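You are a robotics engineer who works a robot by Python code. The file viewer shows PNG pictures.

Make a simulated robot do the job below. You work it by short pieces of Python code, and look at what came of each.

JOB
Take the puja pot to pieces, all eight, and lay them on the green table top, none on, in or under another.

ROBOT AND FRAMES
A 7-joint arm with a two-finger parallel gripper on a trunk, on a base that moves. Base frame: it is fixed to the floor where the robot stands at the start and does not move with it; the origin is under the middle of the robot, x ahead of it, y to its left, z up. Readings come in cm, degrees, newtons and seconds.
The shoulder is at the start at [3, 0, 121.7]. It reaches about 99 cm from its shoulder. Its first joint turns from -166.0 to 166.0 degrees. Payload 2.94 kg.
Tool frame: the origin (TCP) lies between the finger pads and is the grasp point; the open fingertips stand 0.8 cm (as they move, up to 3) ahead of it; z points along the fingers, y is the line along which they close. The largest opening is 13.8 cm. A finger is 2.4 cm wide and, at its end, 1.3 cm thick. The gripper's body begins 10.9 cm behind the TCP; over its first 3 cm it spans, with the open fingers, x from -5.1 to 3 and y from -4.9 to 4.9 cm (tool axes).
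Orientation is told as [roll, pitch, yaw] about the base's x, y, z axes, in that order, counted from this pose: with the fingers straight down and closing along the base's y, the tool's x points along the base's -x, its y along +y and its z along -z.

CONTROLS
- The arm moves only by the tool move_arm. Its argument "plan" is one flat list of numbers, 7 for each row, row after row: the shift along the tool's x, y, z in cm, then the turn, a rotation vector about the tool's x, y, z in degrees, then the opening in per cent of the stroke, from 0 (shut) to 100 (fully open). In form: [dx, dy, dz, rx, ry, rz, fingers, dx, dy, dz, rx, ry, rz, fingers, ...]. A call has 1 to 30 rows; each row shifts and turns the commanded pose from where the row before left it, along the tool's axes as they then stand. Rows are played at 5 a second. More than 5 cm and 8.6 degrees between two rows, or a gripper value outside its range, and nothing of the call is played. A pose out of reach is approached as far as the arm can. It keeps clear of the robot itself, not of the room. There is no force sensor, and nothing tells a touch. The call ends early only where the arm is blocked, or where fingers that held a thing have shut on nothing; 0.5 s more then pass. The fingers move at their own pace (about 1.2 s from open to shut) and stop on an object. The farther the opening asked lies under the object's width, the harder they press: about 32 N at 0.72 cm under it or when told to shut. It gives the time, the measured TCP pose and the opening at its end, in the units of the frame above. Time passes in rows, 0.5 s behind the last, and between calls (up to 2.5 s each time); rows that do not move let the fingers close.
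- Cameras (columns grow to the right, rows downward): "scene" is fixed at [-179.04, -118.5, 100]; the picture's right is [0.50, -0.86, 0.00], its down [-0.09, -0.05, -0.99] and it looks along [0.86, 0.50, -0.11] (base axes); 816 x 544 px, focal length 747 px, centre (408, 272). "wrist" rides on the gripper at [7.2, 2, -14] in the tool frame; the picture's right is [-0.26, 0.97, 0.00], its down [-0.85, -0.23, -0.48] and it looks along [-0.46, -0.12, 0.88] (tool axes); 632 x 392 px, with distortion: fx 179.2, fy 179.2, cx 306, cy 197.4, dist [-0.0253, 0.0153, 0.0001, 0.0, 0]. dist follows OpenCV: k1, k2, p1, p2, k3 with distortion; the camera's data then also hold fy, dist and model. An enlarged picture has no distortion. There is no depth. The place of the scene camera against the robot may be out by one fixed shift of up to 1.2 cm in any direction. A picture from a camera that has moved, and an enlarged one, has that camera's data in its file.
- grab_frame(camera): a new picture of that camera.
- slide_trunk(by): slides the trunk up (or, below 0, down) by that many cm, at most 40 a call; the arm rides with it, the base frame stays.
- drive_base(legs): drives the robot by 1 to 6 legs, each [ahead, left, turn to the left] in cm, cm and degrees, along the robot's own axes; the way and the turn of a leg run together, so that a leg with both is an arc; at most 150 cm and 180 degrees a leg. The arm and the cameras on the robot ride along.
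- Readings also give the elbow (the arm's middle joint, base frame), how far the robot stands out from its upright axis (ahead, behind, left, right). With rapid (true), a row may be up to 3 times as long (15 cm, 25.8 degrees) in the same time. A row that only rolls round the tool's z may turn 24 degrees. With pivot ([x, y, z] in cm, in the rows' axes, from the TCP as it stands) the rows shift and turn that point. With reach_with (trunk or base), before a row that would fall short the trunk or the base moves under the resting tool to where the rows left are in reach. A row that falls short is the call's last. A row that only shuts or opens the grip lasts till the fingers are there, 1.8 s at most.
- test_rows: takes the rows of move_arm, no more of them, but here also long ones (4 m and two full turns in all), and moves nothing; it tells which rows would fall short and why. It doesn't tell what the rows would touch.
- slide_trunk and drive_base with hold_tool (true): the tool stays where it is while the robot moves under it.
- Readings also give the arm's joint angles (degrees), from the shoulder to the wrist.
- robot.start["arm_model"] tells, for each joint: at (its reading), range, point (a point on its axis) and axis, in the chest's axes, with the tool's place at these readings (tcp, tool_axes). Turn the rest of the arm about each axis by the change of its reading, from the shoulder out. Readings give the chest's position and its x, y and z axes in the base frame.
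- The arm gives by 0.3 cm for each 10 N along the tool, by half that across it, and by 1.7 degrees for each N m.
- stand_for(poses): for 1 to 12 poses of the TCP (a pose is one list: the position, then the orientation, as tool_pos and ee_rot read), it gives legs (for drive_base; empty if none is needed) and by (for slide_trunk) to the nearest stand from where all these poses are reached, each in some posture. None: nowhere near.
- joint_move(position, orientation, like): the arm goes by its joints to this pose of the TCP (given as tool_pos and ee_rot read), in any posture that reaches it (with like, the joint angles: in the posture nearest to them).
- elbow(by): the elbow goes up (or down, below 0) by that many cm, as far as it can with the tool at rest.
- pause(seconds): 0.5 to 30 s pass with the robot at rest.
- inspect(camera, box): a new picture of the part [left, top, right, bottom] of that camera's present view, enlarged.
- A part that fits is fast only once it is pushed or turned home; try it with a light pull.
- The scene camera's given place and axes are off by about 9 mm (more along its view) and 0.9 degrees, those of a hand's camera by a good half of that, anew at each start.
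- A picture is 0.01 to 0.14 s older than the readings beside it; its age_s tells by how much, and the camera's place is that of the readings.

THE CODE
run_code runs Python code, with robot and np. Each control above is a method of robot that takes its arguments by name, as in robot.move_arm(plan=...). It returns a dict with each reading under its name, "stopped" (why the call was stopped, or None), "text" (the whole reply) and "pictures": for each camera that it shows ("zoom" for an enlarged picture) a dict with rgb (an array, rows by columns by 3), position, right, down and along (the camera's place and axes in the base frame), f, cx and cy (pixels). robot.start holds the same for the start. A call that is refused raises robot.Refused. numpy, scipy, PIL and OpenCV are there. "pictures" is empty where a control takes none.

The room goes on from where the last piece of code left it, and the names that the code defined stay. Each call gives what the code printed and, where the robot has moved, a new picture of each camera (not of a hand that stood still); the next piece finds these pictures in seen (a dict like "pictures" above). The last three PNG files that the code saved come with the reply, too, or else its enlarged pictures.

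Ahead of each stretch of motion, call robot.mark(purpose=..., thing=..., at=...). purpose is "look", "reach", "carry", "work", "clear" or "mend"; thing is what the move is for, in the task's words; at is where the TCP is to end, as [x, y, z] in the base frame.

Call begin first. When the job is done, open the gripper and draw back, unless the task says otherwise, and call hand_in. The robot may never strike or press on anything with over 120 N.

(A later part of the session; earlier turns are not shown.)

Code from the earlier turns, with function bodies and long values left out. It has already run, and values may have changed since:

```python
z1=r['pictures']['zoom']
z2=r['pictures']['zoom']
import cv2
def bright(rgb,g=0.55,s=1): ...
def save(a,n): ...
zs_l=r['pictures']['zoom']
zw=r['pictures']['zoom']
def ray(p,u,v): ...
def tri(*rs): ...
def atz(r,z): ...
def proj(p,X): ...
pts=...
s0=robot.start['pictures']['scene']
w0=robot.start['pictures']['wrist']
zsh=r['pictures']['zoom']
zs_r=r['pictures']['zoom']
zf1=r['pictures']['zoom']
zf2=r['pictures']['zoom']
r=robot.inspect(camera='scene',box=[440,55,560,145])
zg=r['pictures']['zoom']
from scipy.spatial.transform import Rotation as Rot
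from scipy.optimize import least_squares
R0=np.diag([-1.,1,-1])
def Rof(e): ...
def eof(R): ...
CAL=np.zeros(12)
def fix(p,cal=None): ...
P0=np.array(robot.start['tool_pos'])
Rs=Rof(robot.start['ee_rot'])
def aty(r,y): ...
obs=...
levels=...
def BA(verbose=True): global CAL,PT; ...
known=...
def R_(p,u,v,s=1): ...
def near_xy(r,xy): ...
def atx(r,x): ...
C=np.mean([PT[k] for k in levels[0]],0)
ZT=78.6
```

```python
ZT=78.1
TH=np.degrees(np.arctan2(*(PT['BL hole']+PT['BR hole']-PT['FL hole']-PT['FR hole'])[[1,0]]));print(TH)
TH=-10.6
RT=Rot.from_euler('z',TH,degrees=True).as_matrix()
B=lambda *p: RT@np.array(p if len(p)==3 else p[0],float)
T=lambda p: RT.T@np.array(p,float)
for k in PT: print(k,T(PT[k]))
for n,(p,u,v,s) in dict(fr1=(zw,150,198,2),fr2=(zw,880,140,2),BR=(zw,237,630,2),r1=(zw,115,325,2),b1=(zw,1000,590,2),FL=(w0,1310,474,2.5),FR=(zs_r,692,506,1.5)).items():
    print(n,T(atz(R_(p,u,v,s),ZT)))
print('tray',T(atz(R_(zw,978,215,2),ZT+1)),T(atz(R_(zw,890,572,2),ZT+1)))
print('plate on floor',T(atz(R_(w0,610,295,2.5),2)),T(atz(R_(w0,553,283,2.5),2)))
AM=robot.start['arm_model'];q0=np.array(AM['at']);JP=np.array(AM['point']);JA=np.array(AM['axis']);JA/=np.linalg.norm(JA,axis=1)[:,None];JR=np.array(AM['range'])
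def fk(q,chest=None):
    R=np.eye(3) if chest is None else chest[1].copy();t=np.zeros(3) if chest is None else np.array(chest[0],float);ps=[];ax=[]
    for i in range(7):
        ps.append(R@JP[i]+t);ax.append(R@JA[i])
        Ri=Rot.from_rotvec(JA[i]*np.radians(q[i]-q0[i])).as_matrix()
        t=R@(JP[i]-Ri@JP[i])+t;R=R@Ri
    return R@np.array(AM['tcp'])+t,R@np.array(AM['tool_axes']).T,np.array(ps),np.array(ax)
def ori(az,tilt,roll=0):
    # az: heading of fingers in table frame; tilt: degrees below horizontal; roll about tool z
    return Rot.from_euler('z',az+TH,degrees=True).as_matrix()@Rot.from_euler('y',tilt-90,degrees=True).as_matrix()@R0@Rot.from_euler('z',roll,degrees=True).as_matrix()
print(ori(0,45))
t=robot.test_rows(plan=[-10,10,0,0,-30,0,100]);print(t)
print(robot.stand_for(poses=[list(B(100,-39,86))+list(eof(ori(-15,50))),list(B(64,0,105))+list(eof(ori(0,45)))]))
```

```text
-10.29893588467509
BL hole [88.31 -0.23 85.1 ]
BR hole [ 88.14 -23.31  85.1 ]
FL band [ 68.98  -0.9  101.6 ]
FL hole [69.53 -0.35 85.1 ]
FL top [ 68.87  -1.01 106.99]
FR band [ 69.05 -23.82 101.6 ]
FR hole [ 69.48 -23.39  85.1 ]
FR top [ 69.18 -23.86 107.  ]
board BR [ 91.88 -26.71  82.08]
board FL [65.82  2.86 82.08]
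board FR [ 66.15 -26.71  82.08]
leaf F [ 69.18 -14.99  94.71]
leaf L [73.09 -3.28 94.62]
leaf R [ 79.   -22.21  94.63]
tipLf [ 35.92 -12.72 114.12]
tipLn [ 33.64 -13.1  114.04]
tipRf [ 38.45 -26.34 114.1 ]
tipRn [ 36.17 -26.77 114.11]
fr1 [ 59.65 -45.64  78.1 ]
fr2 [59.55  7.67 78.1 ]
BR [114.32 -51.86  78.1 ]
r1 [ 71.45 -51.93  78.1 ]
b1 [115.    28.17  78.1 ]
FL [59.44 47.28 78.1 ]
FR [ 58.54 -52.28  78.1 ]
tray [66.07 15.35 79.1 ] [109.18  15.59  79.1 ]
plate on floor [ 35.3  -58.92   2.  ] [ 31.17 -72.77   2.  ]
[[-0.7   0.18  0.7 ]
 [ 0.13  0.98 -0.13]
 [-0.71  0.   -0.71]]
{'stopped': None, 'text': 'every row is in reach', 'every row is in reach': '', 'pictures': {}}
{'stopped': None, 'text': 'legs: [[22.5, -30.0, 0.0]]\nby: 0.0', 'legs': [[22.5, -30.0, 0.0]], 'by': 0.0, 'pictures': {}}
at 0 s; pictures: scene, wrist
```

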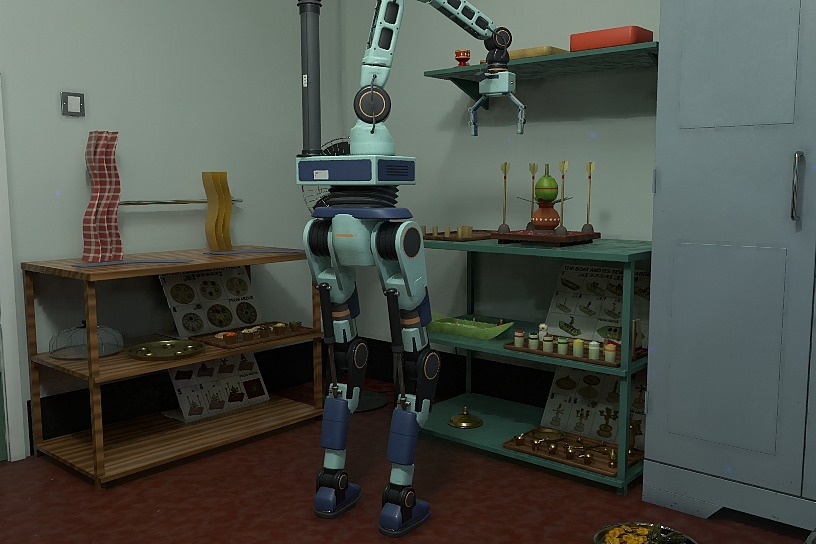

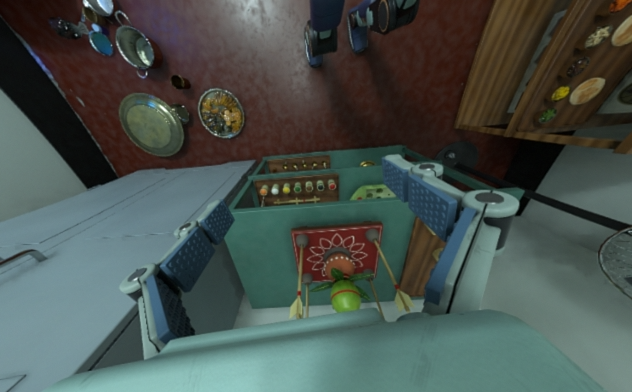

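```python
from scipy.interpolate import PchipInterpolator
def ik(q,P,R,chest,it=30):
    q=np.array(q,float)
    for _ in range(it):
        p,Rc,ps,ax=fk(q,chest)
        e=np.r_[(P-p)/30,Rot.from_matrix(R@Rc.T).as_rotvec()]
        if np.linalg.norm(e)<1e-3:break
        J=np.r_[np.cross(ax,p-ps).T/30,ax.T]
        dq=J.T@np.linalg.solve(J@J.T+1e-3*np.eye(6),e)
        q=np.clip(q+np.degrees(dq),JR[:,0],JR[:,1])
    return q,np.linalg.norm(e)
def curve(W,ns):
    W=np.array(W,float);t=np.r_[0,np.cumsum(ns)]
    return PchipInterpolator(t,W)(np.arange(1,t[-1]+1))
def sim(W,chest,q,n=12):
    S=curve(W,[n]*(len(W)-1));mx=0
    for i,s in enumerate(S):
        q2,e=ik(q,B(s[:3]),ori(*s[3:6]),chest);mx=max(mx,abs(q2-q).max());q=q2
        if (i+1)%n==0:
            ps=fk(q,chest)[2];print(s[:6].round(0),q.round(0),'err %.3f maxstep %.0f'%(e,mx),'elbow',T(ps[3]).round(0));mx=0
    return q
for dz,(bu,bv) in [(-15,(20,-15))]:
    c=B(bu,bv,121.7+dz);chest=(c,RT)
    p=T(fk(q0,chest)[0])
    W=[[*p,0,90,0],[62,-23.7,105,0,45,0],[68,-23.7,100,0,45,0],[68,-23.7,105,0,45,0],[62,-38,100,0,45,90],[68,-45,81,0,45,180],[66,-44,95,0,45,160],[80,-23.7,107,0,45,0],[86.5,-23.7,100,0,45,0],[62,-36,100,0,45,90],[68,-35,81,0,45,180],[58,-25,105,0,45,90],[68,0,100,0,45,0],[62,8,103,0,45,90],[68,7,81,0,45,180],[62,8,103,0,45,90],[77,-12,106,0,45,0],[99,-5,91,0,45,0],[77,-12,96,0,45,0],[99,-39,86,-15,45,0]]
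    sim(W,chest,q0)
```

```text
[ 62. -24. 105.   0.  45.   0.] [ 39. -20.  12. 145.  63.  25. -77.] err 0.001 maxstep 7 elbow [ 16.  -9. 142.]
[ 68. -24. 100.   0.  45.   0.] [  31.   -4.   12.  141.   95.   14. -108.] err 0.000 maxstep 4 elbow [ 24. -15. 143.]
[ 68. -24. 105.   0.  45.   0.] [ 35. -10.  15. 137.  62.  18. -73.] err 0.000 maxstep 5 elbow [ 21. -13. 143.]
[ 62. -38. 100.   0.  45.  90.] [ 50.   1.   0. 136.  75.  34. -22.] err 0.001 maxstep 6 elbow [ 26. -18. 143.]
[ 68. -45.  81.   0.  45. 180.] [ 52.  39.   4. 123. 112.  34.  23.] err 0.000 maxstep 5 elbow [ 39. -35. 132.]
[ 66. -44.  95.   0.  45. 160.] [ 53.  17.   3. 126.  83.  33.  38.] err 0.000 maxstep 4 elbow [ 31. -26. 140.]
[ 80. -24. 107.   0.  45.   0.] [ 30.   7.  18. 116.  28.  15. -37.] err 0.001 maxstep 12 elbow [ 30. -18. 142.]
[ 86. -24. 100.   0.  45.   0.] [ 25.  22.  16. 109.  22.   6. -33.] err 0.000 maxstep 2 elbow [ 38. -21. 139.]
[ 62. -36. 100.   0.  45.  90.] [141.  11.  98. 139.  66.  22. -14.] err 0.000 maxstep 16 elbow [ 20. -22. 142.]
[ 68. -35.  81.   0.  45. 180.] [ 70.  42.  35. 135. 156.  25. -25.] err 0.000 maxstep 27 elbow [ 34. -39. 132.]
[ 58. -25. 105.   0.  45.  90.] [ 96. -41.  43. 147.  80.  63.  -6.] err 0.064 maxstep 26 elbow [ 28.   7. 135.]
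[ 68.   0. 100.   0.  45.   0.] [ 76. -67.  74. 137.  95.  49. -49.] err 0.001 maxstep 6 elbow [ 18.  18. 122.]
[ 62.   8. 103.   0.  45.  90.] [ 62. -77.  66. 134.  81.  56.  65.] err 0.000 maxstep 12 elbow [  9.  17. 116.]
[ 68.   7.  81.   0.  45. 180.] [ 76. -84. 105. 133. 129.  39. 131.] err 0.001 maxstep 8 elbow [ 18.  21. 110.]
[ 62.   8. 103.   0.  45.  90.] [ 61. -75.  67. 134.  80.  53.  66.] err 0.001 maxstep 8 elbow [  9.  17. 118.]
[ 77. -12. 106.   0.  45.   0.] [ 98. -40.  81. 124.  84.  40. -64.] err 0.000 maxstep 15 elbow [ 30.   7. 135.]
[99. -5. 91.  0. 45.  0.] [133. -66. 114.  83.  96.  34. -48.] err 0.000 maxstep 5 elbow [ 48.   7. 120.]
[ 77. -12.  96.   0.  45.   0.] [109. -45.  97. 131. 111.  38. -86.] err 0.001 maxstep 6 elbow [ 34.   8. 132.]
[ 99. -39.  86. -15.  45.   0.] [164. -75. 113.  75. 110.  42. -62.] err 0.035 maxstep 12 elbow [ 58.  -8. 114.]
at 0 s; pictures: none, as the robot has not moved
```

```python
for dz,(bu,bv) in [(-22,(17,-14)),(-30,(17,-14))]:
    c=B(bu,bv,121.7+dz);chest=(c,RT);print(dz)
    W=[[*T(P0),-TH,90,0],[62,-23.7,105,0,45,0],[68,-23.7,100,0,45,0],[68,-23.7,105,0,45,0],[64,-40,100,0,45,90],[70,-43,81,0,45,180],[68,-40,100,0,45,120],[80,-23.7,107,0,45,0],[86.5,-23.7,100,0,45,0],[72,-39,102,0,45,90],[70,-35,81,0,45,180],[58,-25,103,0,45,90],[62,0,106,0,45,0],[68,0,100,0,45,0],[62,12,103,0,45,-90],[70,11,81,0,45,-180],[68,8,103,0,45,-90],[77,-12,106,0,45,0],[99,-5,91,0,45,0],[77,-12,96,0,45,0],[99,-39,86,-15,45,0]]
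    W[0]=[*T(fk(q0,chest)[0]),0,90,0];W[0][2]=112
    sim(W,chest,q0)
```

```text
-22
[ 62. -24. 105.   0.  45.   0.] [ 47. -21.  18. 133.  48.  35. -60.] err 0.001 maxstep 25 elbow [ 14.  -6. 134.]
[ 68. -24. 100.   0.  45.   0.] [ 43.  -7.  23. 130.  53.  20. -64.] err 0.000 maxstep 2 elbow [ 20. -12. 136.]
[ 68. -24. 105.   0.  45.   0.] [ 47. -11.  25. 125.  43.  29. -52.] err 0.000 maxstep 2 elbow [ 18. -10. 136.]
[ 64. -40. 100.   0.  45.  90.] [ 60.   2.  14. 121.  57.  37.   2.] err 0.001 maxstep 7 elbow [ 23. -18. 136.]
[ 70. -43.  81.   0.  45. 180.] [ 57.  32.  17. 118.  98.  22.  42.] err 0.000 maxstep 6 elbow [ 33. -32. 128.]
[ 68. -40. 100.   0.  45. 120.] [ 55.   7.  14. 116.  54.  33.  38.] err 0.000 maxstep 5 elbow [ 25. -20. 135.]
[ 80. -24. 107.   0.  45.   0.] [ 39.   8.  28. 103.  12.  26. -21.] err 0.000 maxstep 8 elbow [ 27. -18. 135.]
[ 86. -24. 100.   0.  45.   0.] [ 29.  21.  22.  97.   1.  18. -12.] err 0.000 maxstep 2 elbow [ 35. -21. 132.]
[ 72. -39. 102.   0.  45.  90.] [ 59.   9.  24. 110.  44.  31.  21.] err 0.001 maxstep 7 elbow [ 26. -21. 135.]
[ 70. -35.  81.   0.  45. 180.] [ 55.  28.  23. 128. 128.  19.  18.] err 0.000 maxstep 14 elbow [ 33. -30. 130.]
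[ 58. -25. 103.   0.  45.  90.] [ 63. -27.  24. 139.  60.  43.  14.] err 0.000 maxstep 11 elbow [ 15.  -1. 133.]
[ 62.   0. 106.   0.  45.   0.] [ 49. -40.  53. 129.  43.  35. -16.] err 0.000 maxstep 5 elbow [  8.   4. 129.]
[ 68.   0. 100.   0.  45.   0.] [ 65. -28.  74. 128.  44.  20. -18.] err 0.000 maxstep 2 elbow [ 16.   2. 132.]
[ 62.  12. 103.   0.  45. -90.] [ 47. -31.  76. 120.   9.  29. -59.] err 0.000 maxstep 5 elbow [ 10.   1. 131.]
[  70.   11.   81.    0.   45. -180.] [  95.  -44.  124.  123.  -25.   -6. -105.] err 0.000 maxstep 8 elbow [ 25.  12. 124.]
[ 68.   8. 103.   0.  45. -90.] [ 61. -23.  84. 118.   5.  24. -63.] err 0.000 maxstep 6 elbow [ 16.  -0. 133.]
[ 77. -12. 106.   0.  45.   0.] [ 97. -12.  92. 111.  30.  25. -23.] err 0.000 maxstep 8 elbow [ 24.  -7. 135.]
[99. -5. 91.  0. 45.  0.] [146. -52. 134.  72.  57.  27. -27.] err 0.000 maxstep 9 elbow [ 46.   1. 120.]
[ 77. -12.  96.   0.  45.   0.] [132. -12. 131. 121.  52.   9. -46.] err 0.001 maxstep 6 elbow [ 28.  -8. 134.]
[ 99. -39.  86. -15.  45.   0.] [164. -75. 106.  64. 101.  48. -48.] err 0.198 maxstep 14 elbow [ 54.  -8. 108.]
-30
[ 62. -24. 105.   0.  45.   0.] [ 54. -24.  21. 121.  42.  48. -51.] err 0.001 maxstep 39 elbow [ 14.  -4. 126.]
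[ 68. -24. 100.   0.  45.   0.] [ 54. -14.  30. 121.  42.  34. -50.] err 0.000 maxstep 2 elbow [ 18.  -9. 127.]
[ 68. -24. 105.   0.  45.   0.] [ 56. -15.  30. 114.  38.  42. -44.] err 0.000 maxstep 1 elbow [ 18.  -8. 127.]
[ 64. -40. 100.   0.  45.  90.] [ 70.  -3.  23. 112.  47.  47.  17.] err 0.000 maxstep 7 elbow [ 22. -15. 128.]
[ 70. -43.  81.   0.  45. 180.] [ 65.  23.  25. 117.  70.  21.  74.] err 0.000 maxstep 7 elbow [ 29. -29. 124.]
[ 68. -40. 100.   0.  45. 120.] [ 65.   2.  23. 107.  43.  43.  53.] err 0.001 maxstep 5 elbow [ 23. -17. 128.]
[ 80. -24. 107.   0.  45.   0.] [ 48.   7.  38.  92.   7.  39. -15.] err 0.001 maxstep 9 elbow [ 26. -18. 127.]
[ 86. -24. 100.   0.  45.   0.] [38. 19. 34. 89. -7. 31. -5.] err 0.000 maxstep 2 elbow [ 33. -21. 125.]
[ 72. -39. 102.   0.  45.  90.] [ 64.   6.  28. 100.  35.  42.  34.] err 0.001 maxstep 7 elbow [ 24. -19. 127.]
[ 70. -35.  81.   0.  45. 180.] [ 66.  18.  36. 126.  88.  14.  61.] err 0.000 maxstep 8 elbow [ 27. -26. 125.]
[ 58. -25. 103.   0.  45.  90.] [ 64. -30.  21. 128.  51.  54.  27.] err 0.000 maxstep 6 elbow [ 14.   0. 124.]
[ 62.   0. 106.   0.  45.   0.] [ 48. -39.  47. 117.  35.  47. -10.] err 0.000 maxstep 5 elbow [  8.   3. 121.]
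[ 68.   0. 100.   0.  45.   0.] [ 59. -30.  63. 118.  35.  33. -10.] err 0.000 maxstep 2 elbow [ 14.   2. 124.]
[ 62.  12. 103.   0.  45. -90.] [ 41. -27.  68. 110.   3.  41. -58.] err 0.001 maxstep 5 elbow [ 10.  -2. 124.]
[  70.   11.   81.    0.   45. -180.] [  92.  -30.  122.  122.  -30.    6. -109.] err 0.000 maxstep 10 elbow [ 24.   5. 122.]
[ 68.   8. 103.   0.  45. -90.] [ 51. -18.  73. 108.  -3.  37. -59.] err 0.000 maxstep 7 elbow [ 16.  -4. 126.]
[ 77. -12. 106.   0.  45.   0.] [ 80.  -6.  77. 101.  11.  36.  -6.] err 0.001 maxstep 8 elbow [ 23. -10. 128.]
[99. -5. 91.  0. 45.  0.] [147. -48. 133.  66.  46.  35. -18.] err 0.000 maxstep 24 elbow [ 45.  -1. 114.]
[ 77. -12.  96.   0.  45.   0.] [106.  -8. 103. 114.  22.  20. -16.] err 0.000 maxstep 6 elbow [ 25.  -9. 127.]
[ 99. -39.  86. -15.  45.   0.] [164. -68. 104.  61.  92.  52. -41.] err 0.249 maxstep 14 elbow [ 53.  -8. 104.]
at 0 s; pictures: none, as the robot has not moved
```

```python
robot.mark(purpose='reach',thing='front right arrow of the puja pot',at=list(B(68,-23.7,100)))
last=robot.slide_trunk(by=-25,hold_tool=True);print(last['text'])
```

```text
time: 4.2
tool_pos: [31.89, -25.87, 114.81]
ee_rot: [0.0, 0.0, -0.1]
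grip_width: 13.8
joint angles: [58.8, 2.7, 17.9, 77.1, -0.9, 100.3, -41.2]
elbow: [6.49, -3.7, 132.62]
trunk travel left (down, up): [-18.7, 26.7]
robot x, y, heading: [-0.25, 0.34, 0.0]
stands out: [37.0, 28.3, 28.3, 35.3]
chest position: [-0.06, -0.08, 96.76]
chest axes: [[1.0, 0.0, 0.0001], [0.0, 1.0, 0.0], [-0.0001, 0.0, 1.0]]
at 4 s; pictures: scene, wrist
```

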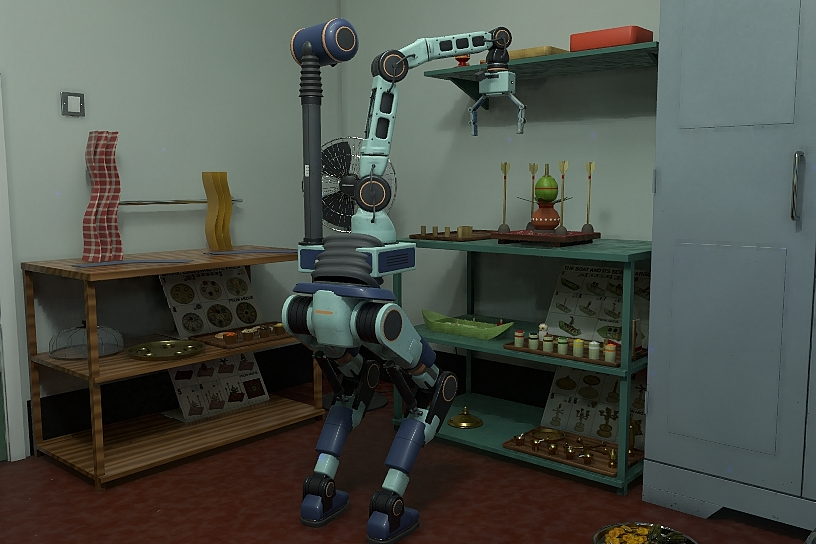

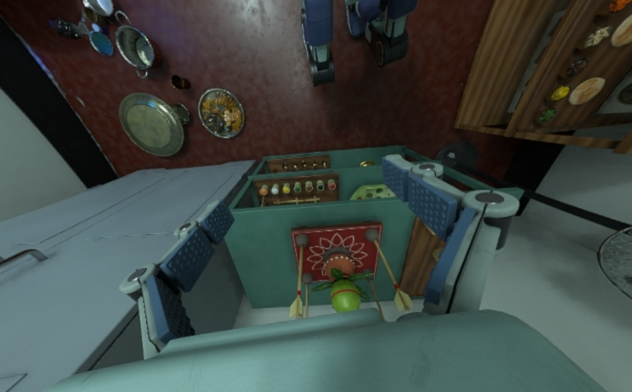

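```python
last=robot.drive_base(legs=[[17.5,-16.8,0]]);print(last['text'])
r=robot.inspect(camera='wrist',box=[280,90,480,290]); zb=r['pictures']['zoom']; save(bright(zb['rgb'],0.7,2),'a.png')
```

```text
time: 6.4
tool_pos: [49.1, -42.84, 115.02]
ee_rot: [0.0, 0.0, 0.1]
grip_width: 13.8
joint angles: [58.8, 2.7, 17.8, 77.3, -0.8, 100.2, -41.2]
elbow: [23.61, -20.44, 132.39]
trunk travel left (down, up): [-18.8, 26.6]
robot x, y, heading: [16.92, -16.94, 0.2]
stands out: [37.0, 28.3, 28.3, 35.3]
chest position: [16.96, -16.92, 96.74]
chest axes: [[1.0, 0.0034, 0.0], [-0.0034, 1.0, -0.0001], [-0.0001, 0.0001, 1.0]]
at 6 s; pictures: scene, wrist, a.png
```

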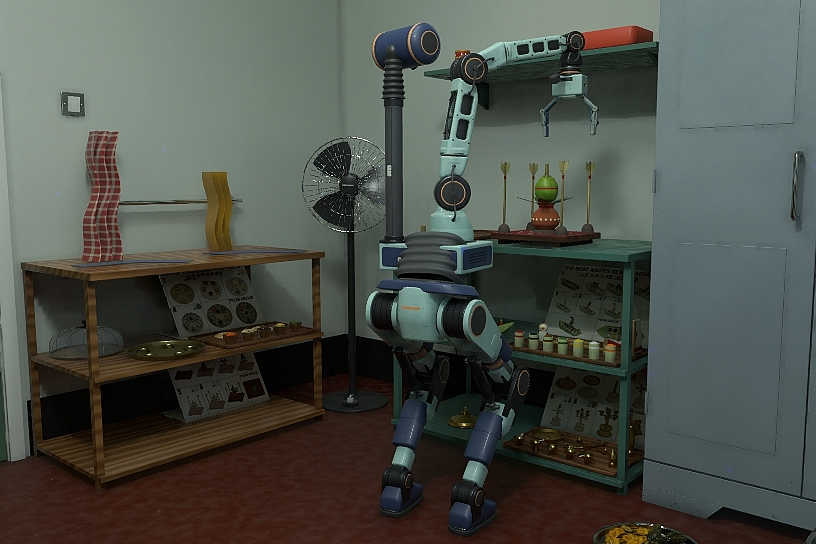

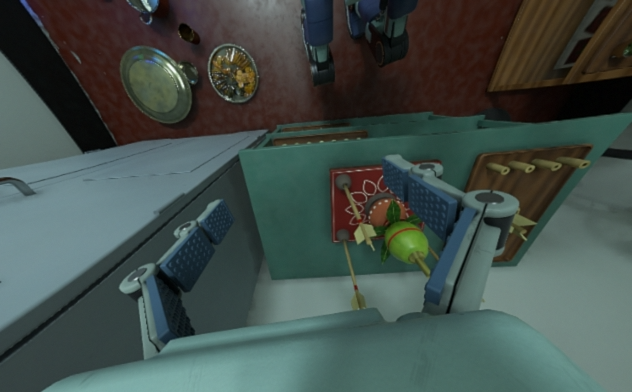

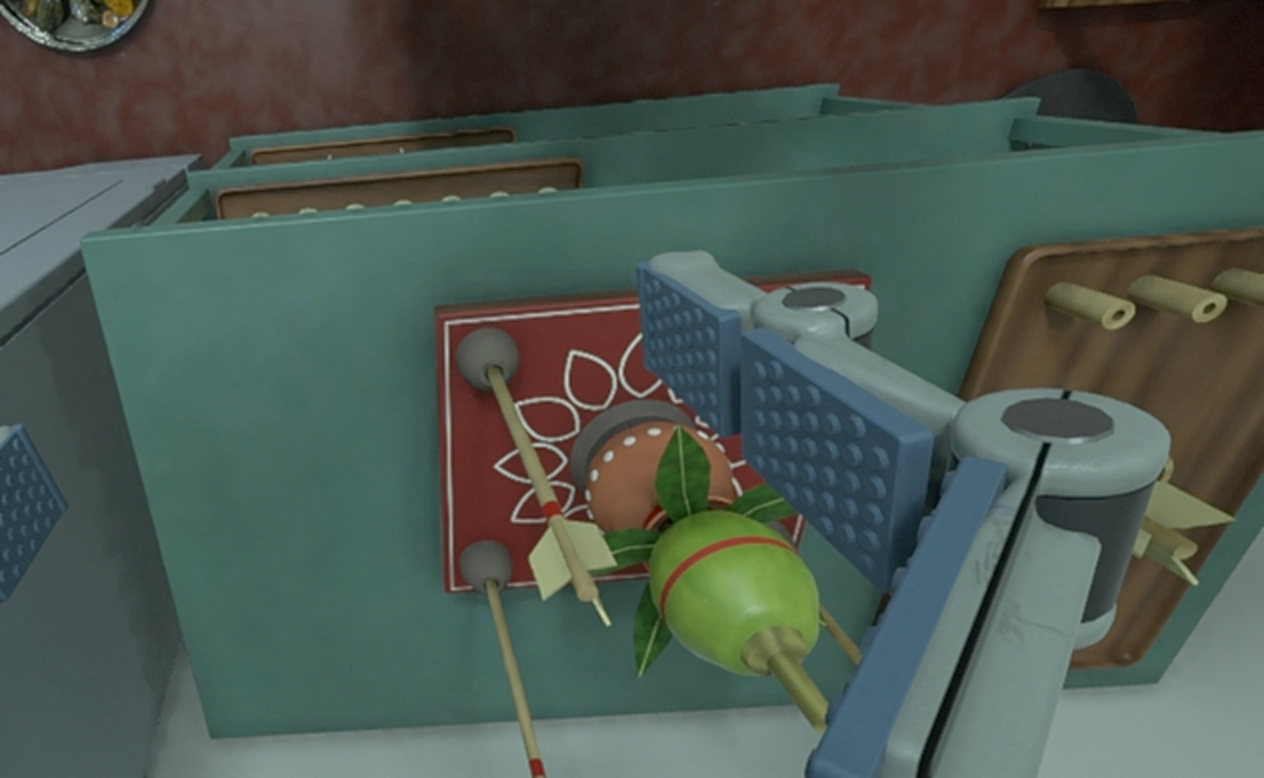

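```python
for n,uv in {'FR band':(551,509),'FR top':(589,595),'FR hole':(493,374),'BR hole':(491,585),'board FR':(436,310),'board BR':(445,592),'board FL':(872,277),'leaf F':(679,427),'leaf R':(639,677),'BR band':(538,770),'table FR':(82,240),'table BR':(211,738)}.items():
    obs.append((n,zb,uv[0]/2,uv[1]/2,1.5))
obs+=[('BR band',z1,604,159,2.5),('table FR',zs_r,692/1.5,504/1.5,2.5),('table BR',zw,237/2,630/2,1.5)]
levels.append(['table FR','table BR']);levels[2].append('BR band')
BA()
for k in PT: print(k,T(PT[k]))
print('tray',T(atz(R_(zb,1008,262,2),ZT+1.3)),T(atz(R_(zb,962,385,2),ZT+1.3)))
for uv in [(608,625),(543,600),(615,564)]: print('vane',T(atz(R_(zb,*uv,2),PT['FR top'][2]+.2))-T(PT['FR top']))
```

```text
cal [-0.67 -0.22  0.28 -0.06  0.25 -0.3   0.08  0.12  0.7   0.36  0.03  1.14] cost 75.12976719944301
BL hole [ 86.91 -16.49  85.04] [np.float64(0.4), np.float64(0.4)]
BR band [ 82.2  -39.55 101.58] [np.float64(0.1), np.float64(0.1)]
BR hole [ 82.49 -39.18  85.04] [np.float64(0.0), np.float64(0.6), np.float64(0.6)]
FL band [ 67.76 -13.59 101.58] [np.float64(0.3), np.float64(0.2)]
FL hole [ 68.41 -13.11  85.04] [np.float64(0.2), np.float64(0.2)]
FL top [ 67.67 -13.68 106.96] [np.float64(0.3), np.float64(0.0)]
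FR band [ 63.38 -36.21 101.58] [np.float64(0.3), np.float64(0.9), np.float64(0.9)]
FR hole [ 64.04 -35.81  85.04] [np.float64(0.5), np.float64(0.2), np.float64(0.3)]
FR top [ 63.61 -36.25 106.97] [np.float64(0.3), np.float64(0.1), np.float64(0.2)]
board BR [ 85.29 -43.2   82.02] [np.float64(0.7), np.float64(1.4), np.float64(0.4)]
board FL [65.39 -9.28 82.02] [np.float64(0.1), np.float64(0.3), np.float64(0.4)]
board FR [ 59.95 -38.49  82.02] [np.float64(0.5), np.float64(1.0), np.float64(1.3)]
leaf F [ 65.23 -27.52  94.67] [np.float64(0.1), np.float64(0.4), np.float64(0.5)]
leaf L [ 71.35 -16.69  94.58] [np.float64(0.0), np.float64(0.0)]
leaf R [ 73.99 -36.29  94.56] [np.float64(0.1), np.float64(2.0), np.float64(46.1)]
table BR [102.64 -72.12  77.98] [np.float64(0.3), np.float64(0.3)]
table FR [ 49.14 -61.84  77.98] [np.float64(0.3), np.float64(0.2)]
tipLf [ 32.99 -19.11 114.12] [np.float64(0.1), np.float64(0.2)]
tipLn [ 30.67 -19.05 114.04] [np.float64(0.4), np.float64(0.2)]
tipRf [ 32.93 -32.98 114.1 ] [np.float64(0.1)]
tipRn [ 30.61 -32.98 114.1 ] [np.float64(0.5), np.float64(0.3)]
BL hole [88.46 -0.22 85.04]
BR band [ 88.07 -23.75 101.58]
BR hole [ 88.29 -23.34  85.04]
FL band [ 69.11  -0.89 101.58]
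FL hole [69.65 -0.31 85.04]
FL top [ 69.03  -1.   106.96]
FR band [ 68.96 -23.93 101.58]
FR hole [ 69.53 -23.42  85.04]
FR top [ 69.2  -23.93 106.97]
board BR [ 91.78 -26.77  82.02]
board FL [65.98  2.91 82.02]
board FR [ 66.01 -26.8   82.02]
leaf F [ 69.18 -15.05  94.67]
leaf L [73.2  -3.28 94.58]
leaf R [ 79.4  -22.06  94.56]
table BR [114.16 -52.01  77.98]
table FR [ 59.67 -51.75  77.98]
tipLf [ 35.94 -12.71 114.12]
tipLn [ 33.65 -13.08 114.04]
tipRf [ 38.43 -26.36 114.1 ]
tipRn [ 36.16 -26.78 114.1 ]
tray [66.76 14.32 79.4 ] [76.55 14.32 79.4 ]
vane [1.51 0.81 0.2 ]
vane [-0.11 -1.91  0.2 ]
vane [-1.7   0.78  0.2 ]
at 6 s; pictures: none, as the robot has not moved
```

```python
obs=[o for o in obs if not(o[0]=='leaf R' and o[1] is zb)];BA(False);ZT=78.0
cur=np.array([*T(last['tool_pos']),-TH+last['ee_rot'][2],90,0,100.])
def plan(W,vmax=3.5,amax=8.2,vend=None,start=None):
    W=np.array([cur if start is None else start]+[list(w) for w in W],float)
    def dist(a,b): return max(np.linalg.norm(a[:3]-b[:3])/vmax,np.degrees(Rot.from_matrix(ori(*a[3:6]).T@ori(*b[3:6])).magnitude())/amax,1e-6)
    t=np.r_[0,np.cumsum([max(dist(a,b),abs(a[5]-b[5])/amax,.3) for a,b in zip(W[:-1],W[1:])])]
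    f=PchipInterpolator(t,W);tt=np.linspace(0,t[-1],400);S=f(tt)
    s=np.r_[0,np.cumsum([dist(a,b) for a,b in zip(S[:-1],S[1:])])];L=s[-1]
    for n in range(2,200):
        i=np.arange(n);w=np.minimum(1,np.minimum(.35+.33*i,.25+.27*(n-1-i)))
        if w.sum()>=L:break
    return f(np.interp(np.cumsum(w)/w.sum()*L,s,tt))
def rows_of(S,P,R):
    out=[]
    for s in S:
        P2,R2=B(s[:3]),ori(*s[3:6])
        out+=[*(R.T@(P2-P)),*np.degrees(Rot.from_matrix(R.T@R2).as_rotvec()),float(np.clip(s[6],0,100))];P,R=P2,R2
    return [float(x) for x in out]
def meas(): return np.array(last['tool_pos'],float),Rof(last['ee_rot'])
def report():
    P,R=meas();print('t',last['time'],'stopped',last['stopped'],'pos',T(P),'dpos',T(P)-cur[:3],'drot',np.degrees(Rot.from_matrix(ori(*cur[3:6]).T@R).as_rotvec()),'grip',last['grip_width'],'q',last['joint angles'],'elbow',T(last['elbow']),'chest z',last['chest position'][2])
def test(S): print(len(S),'rows:',robot.test_rows(plan=rows_of(S if len(S)<=30 else S[::-1][::int(np.ceil(len(S)/30))][::-1],*meas()))['text'])
def play(S,frommeas=False):
    global last,cur
    S=np.array(S)
    for ch in np.array_split(S,int(np.ceil(len(S)/30))):
        P,R=meas() if frommeas else (B(cur[:3]),ori(*cur[3:6]))
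        last=robot.move_arm(plan=rows_of(ch,P,R));cur=ch[-1].copy();report()
        if last['stopped'] or np.linalg.norm(T(last['tool_pos'])-cur[:3])>1.0: print(last['text']);raise RuntimeError('stopped')
def go(*W,**k): play(plan(W,**k))
def grip(g): s=cur.copy();s[6]=g;play([s])
def zoom(cam,box,name,s=2,g=0.7,marks=None):
    z=robot.inspect(camera=cam,box=[int(b) for b in box])['pictures']['zoom'];a=bright(z['rgb'],g,s).copy()
    if marks is not None:
        for u,v in proj(fix(z),np.array(marks)): cv2.drawMarker(a,(int(u*s),int(v*s)),(255,0,255),cv2.MARKER_CROSS,12,1)
    save(a,name);return z
def at(p,az,tilt,roll,back,g): return [*(np.array(p,float)-back*T(ori(az,tilt,roll)[:,2])),az,tilt,roll,g]
FR=np.array([69.05,-23.85,98.5])
S=plan([at(FR,0,45,0,12,45),at(FR,0,45,0,8,32)]);test(S);print(S.round(1))
play(S,True)
za=zoom('wrist',[200,110,440,330],'a.png',marks=[PT[k] for k in PT if 'tip' not in k and 'table' not in k])
```

```text
10 rows: every row is in reach
[[ 56.1 -32.5 114.9  10.1  87.3   0.   98.4]
 [ 56.2 -31.4 114.6   8.8  82.1   0.   95.2]
 [ 56.4 -29.9 114.1   7.   74.4   0.   89.8]
 [ 56.7 -28.3 113.3   5.1  66.6   0.   83.6]
 [ 57.2 -26.7 112.3   3.3  58.9   0.   76.1]
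 [ 58.2 -25.1 110.6   1.5  51.2   0.   65.8]
 [ 59.8 -24.  108.    0.1  45.5   0.   50.8]
 [ 61.5 -23.8 105.9   0.   45.    0.   39.9]
 [ 62.8 -23.8 104.7   0.   45.    0.   34.5]
 [ 63.4 -23.8 104.2   0.   45.    0.   32. ]]
t 9.8 stopped None pos [ 63.14 -23.97 103.85] dpos [-0.26 -0.12 -0.31] drot [-0.14 -0.1  -0.14] grip 4.4 q [94.1, -31.5, 37.9, 131.3, 64.3, 55.1, -74.9] elbow [ 23.25   3.81 128.82] chest z 96.75
at 10 s; pictures: scene, wrist, a.png
```

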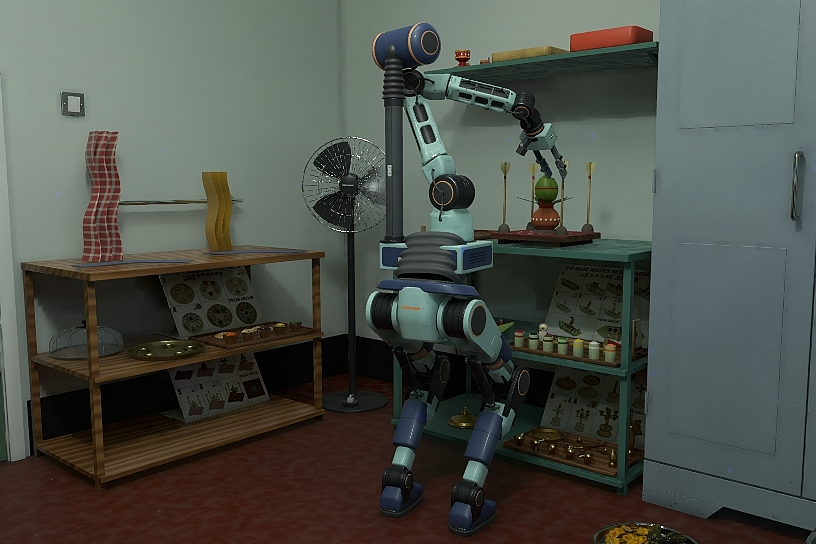

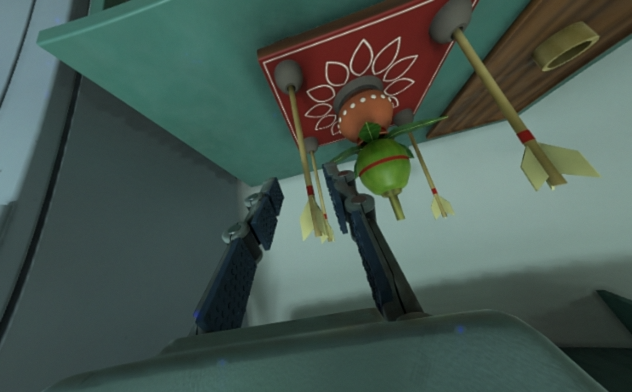

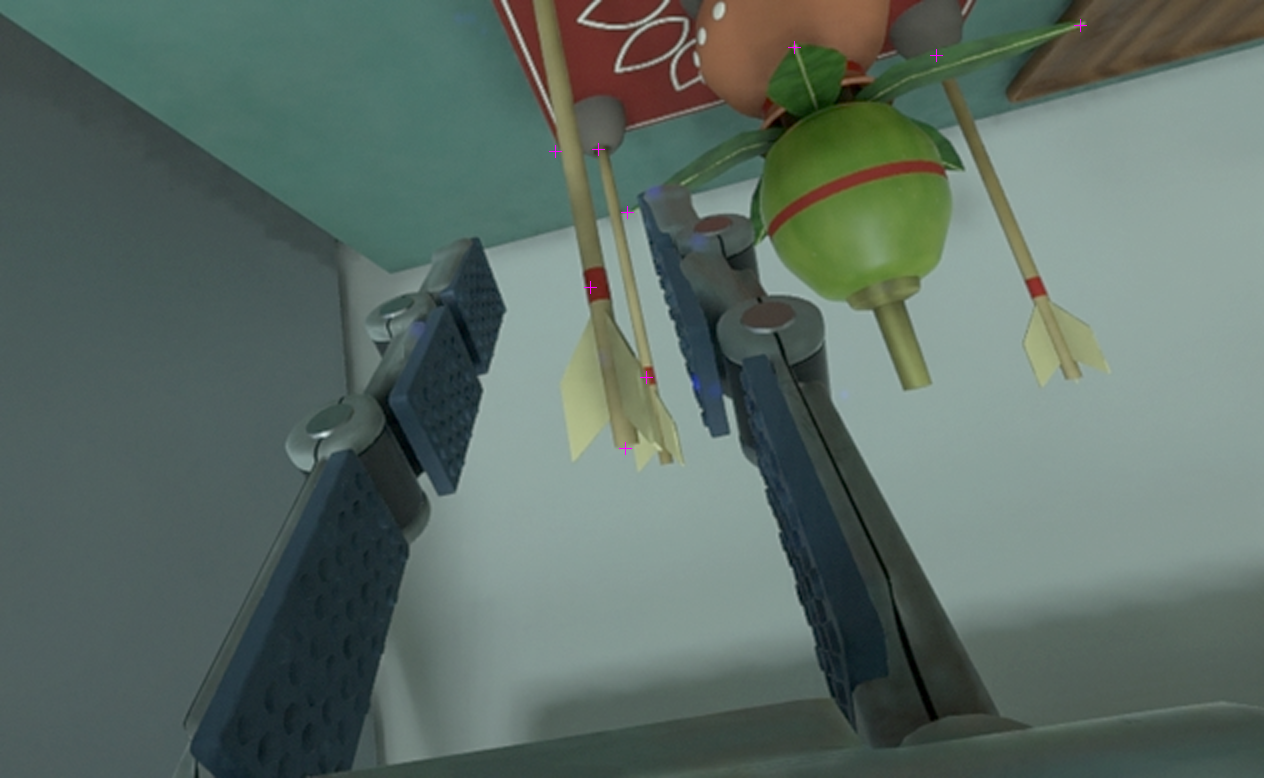

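```python
for n,uv in {'FR band':(596,284),'FR top':(626,444),'BR band':(649,376),'BR hole':(603,150),'BL band':(1036,288),'BL top':(1073,378),'leaf F':(796,48),'leaf L':(1083,24),'stalk top':(917,386),'stalk base':(888,305)}.items():
    obs.append((n,za,uv[0]/2,uv[1]/2,2.0))
wa=seen['wrist']
for n,uv in {'FL band':(525,136),'FL top':(557,183),'FL hole':(456,32),'FR hole':(291,89),'board FR':(259,62),'table FR':(37,42)}.items(): obs.append((n,wa,*uv,1.5))
obs+=[('BL band',z1,326,162,2.5),('BL top',z1,327,91,2.5),('stalk top',z1,393,93,2.5),('stalk base',z1,392,148,2.5)]
levels[2].append('BL band');levels[3].append('BL top')
BA(False);print(CAL)
for k in PT:
    if 'tip' not in k: print(k,T(PT[k]))
def tool_pt(z,uv,s,y):
    P,R=meas();o,d=R_(z,*uv,s);o=R.T@(o-P);d=R.T@d;return o+d*(y-o[1])/d[1]
def tool_ptx(z,uv,s,x):
    P,R=meas();o,d=R_(z,*uv,s);o=R.T@(o-P);d=R.T@d;return o+d*(x-o[0])/d[0]
print(tool_ptx(za,(478,239),2,1.15),tool_ptx(za,(506,310),2,-1.15),tool_ptx(za,(639,196),2,1.15))
P,R=meas()
zz=zoom('scene',[510,130,600,200],'b.png',1.5,marks=[P,P+R@[1.15,-2.2,2.9],P+R@[-1.15,-2.2,2.9],P+R@[1.15,2.2,2.9],P+R@[-1.15,2.2,2.9]])
```

```text
[-0.68 -0.28  0.41  0.08  0.19 -0.61  0.2   0.18  0.64  0.35  0.1   1.12]
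BL band [ 88.86  -0.23 101.48]
BL hole [88.45 -0.11 84.93]
BL top [ 89.28  -0.06 106.85]
BR band [ 88.19 -23.64 101.48]
BR hole [ 88.36 -23.23  84.93]
FL band [ 69.15  -0.78 101.49]
FL hole [69.52 -0.25 84.94]
FL top [ 69.2   -0.86 106.85]
FR band [ 69.05 -23.83 101.48]
FR hole [ 69.57 -23.35  84.94]
FR top [ 69.31 -23.89 106.86]
board BR [ 91.79 -26.69  81.91]
board FL [65.96  3.03 81.92]
board FR [ 66.21 -26.69  81.91]
leaf F [ 69.21 -14.99  94.6 ]
leaf L [73.18 -3.19 94.51]
leaf R [ 79.1  -22.19  94.47]
stalk base [ 79.24 -11.65 102.38]
stalk top [ 79.12 -11.72 106.26]
table BR [114.22 -51.91  77.81]
table FR [ 59.71 -51.69  77.81]
[ 1.15 -2.23  2.79] [-1.15 -2.22  2.82] [1.15 2.27 2.76]
at 10 s; pictures: b.png
```

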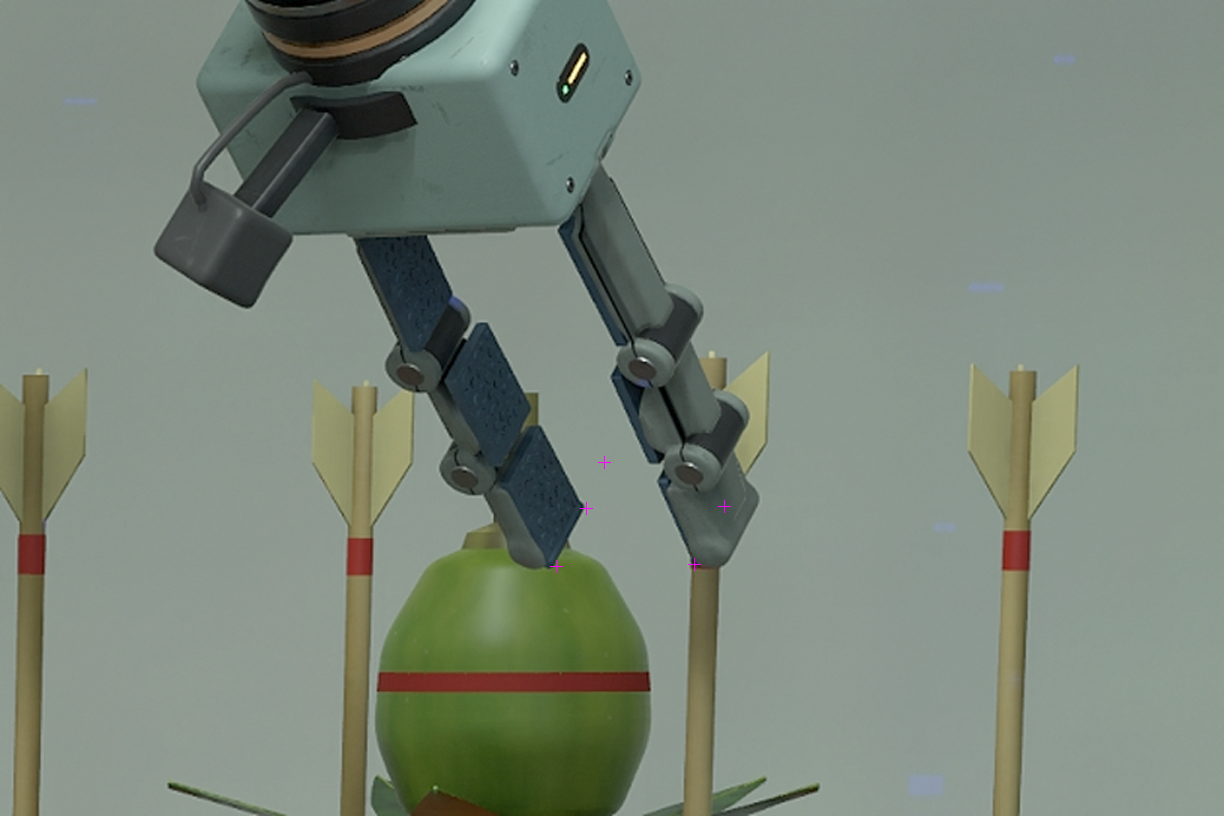

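```python
ZT=77.85
cur[:3]+=0.6*(T(last['tool_pos'])-cur[:3])
def shaft(n,z):
    a=T(PT[n+' hole']);b=(T(PT[n+' band'])+[.05,0,0]);return a+(b-a)*(z-a[2])/(b[2]-a[2])
FR=shaft('FR',98.5);print(FR)
go(at(FR,0,45,0,1.85,22),vmax=2)
grip(0)
za=zoom('wrist',[220,110,400,270],'a.png')
```

```text
[ 69.19 -23.74  98.5 ]
t 11.4 stopped None pos [ 67.82 -23.7   99.85] dpos [-0.06  0.05  0.04] drot [-0.17  0.   -0.07] grip 3.06 q [96.0, -22.4, 50.4, 130.7, 68.0, 41.7, -76.4] elbow [ 24.45  -1.1  130.97] chest z 96.75
t 12.1 stopped None pos [ 67.83 -23.65  99.84] dpos [-0.05  0.1   0.03] drot [-0.3  0.   0. ] grip 0.8 q [96.0, -22.4, 50.4, 130.7, 68.1, 41.8, -76.4] elbow [ 24.57  -1.26 130.97] chest z 96.75
at 12 s; pictures: scene, wrist, a.png
```

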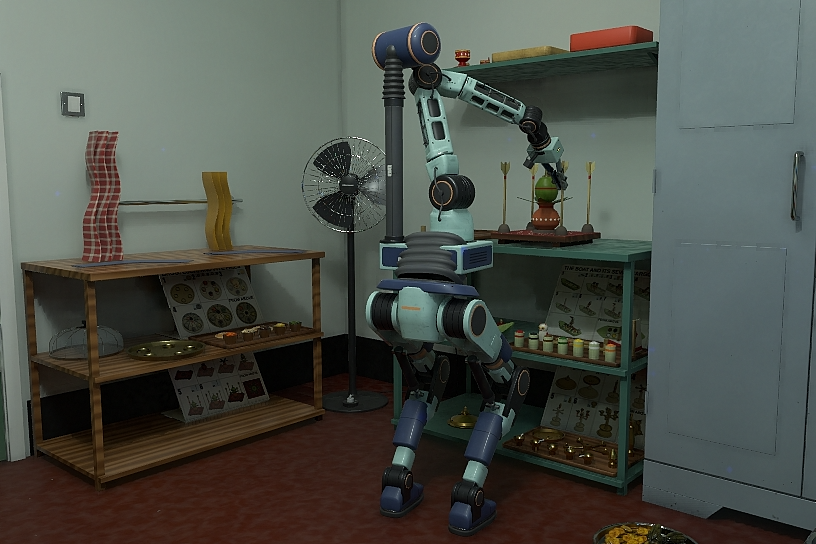

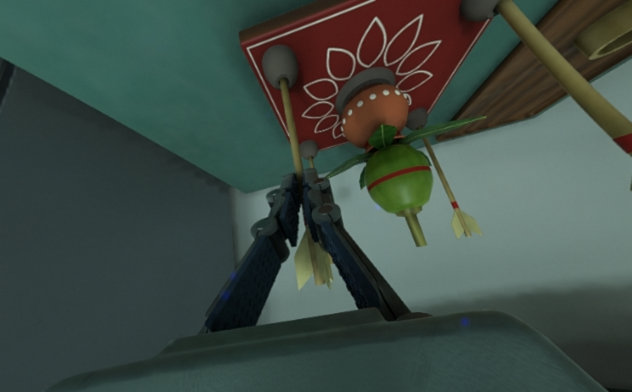

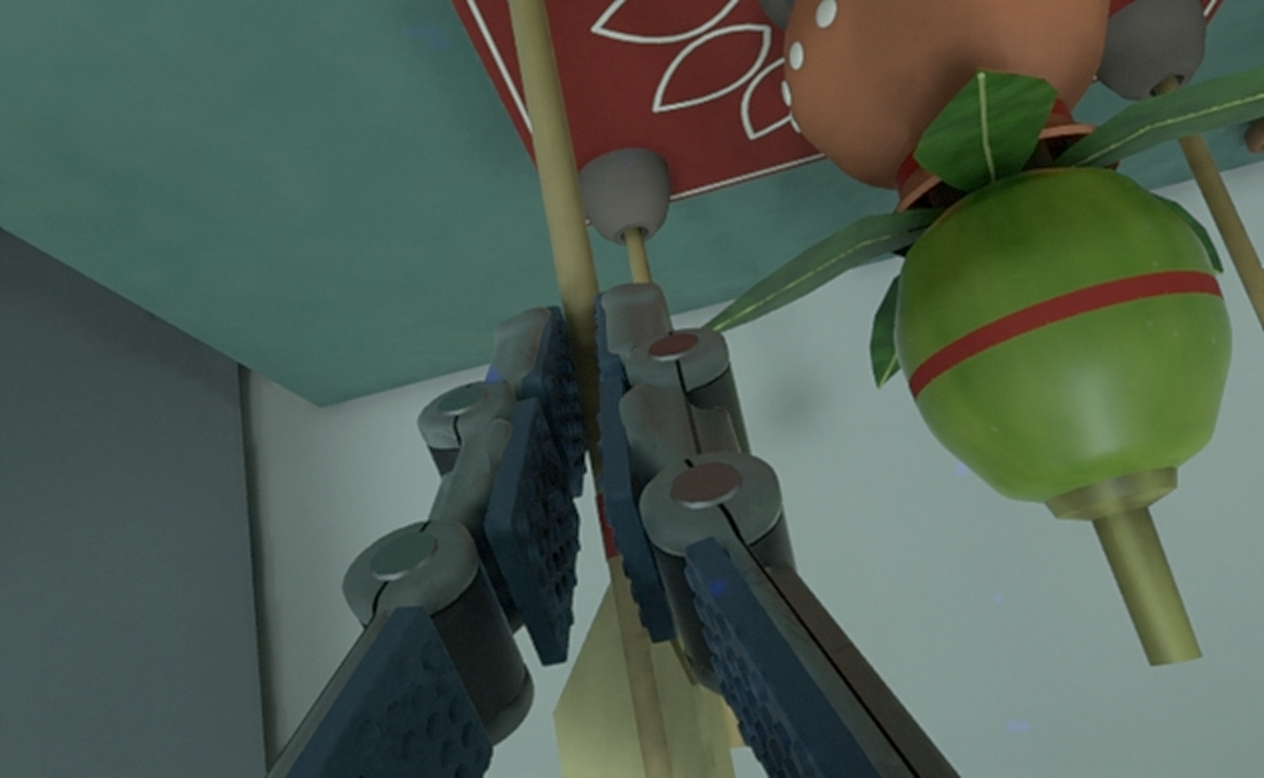

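```python
print(tool_ptx(za,(560,308),2,1.15),tool_ptx(za,(598,296),2,1.15))
def rel(du=0,dv=0,dz=0,g=None):
    s=cur.copy();s[:3]+=[du,dv,dz]
    if g is not None:s[6]=g
    return s
robot.mark(purpose='work',thing='front right arrow',at=list(B(rel(dz=5)[:3])))
go(rel(dz=5),vmax=1.3)
zz=zoom('scene',[500,140,620,250],'b.png',1.5)
za=zoom('wrist',[200,40,400,300],'a.png')
```

```text
[ 1.15 -0.4   2.36] [1.15 0.36 2.46]
t 13.8 stopped None pos [ 67.89 -23.84 104.83] dpos [ 0.01 -0.09  0.02] drot [-0.14  0.1  -0.14] grip 0.8 q [97.1, -26.1, 47.2, 124.3, 62.5, 49.9, -68.7] elbow [ 24.47   0.63 130.28] chest z 96.72
at 14 s; pictures: scene, wrist, b.png, a.png
```

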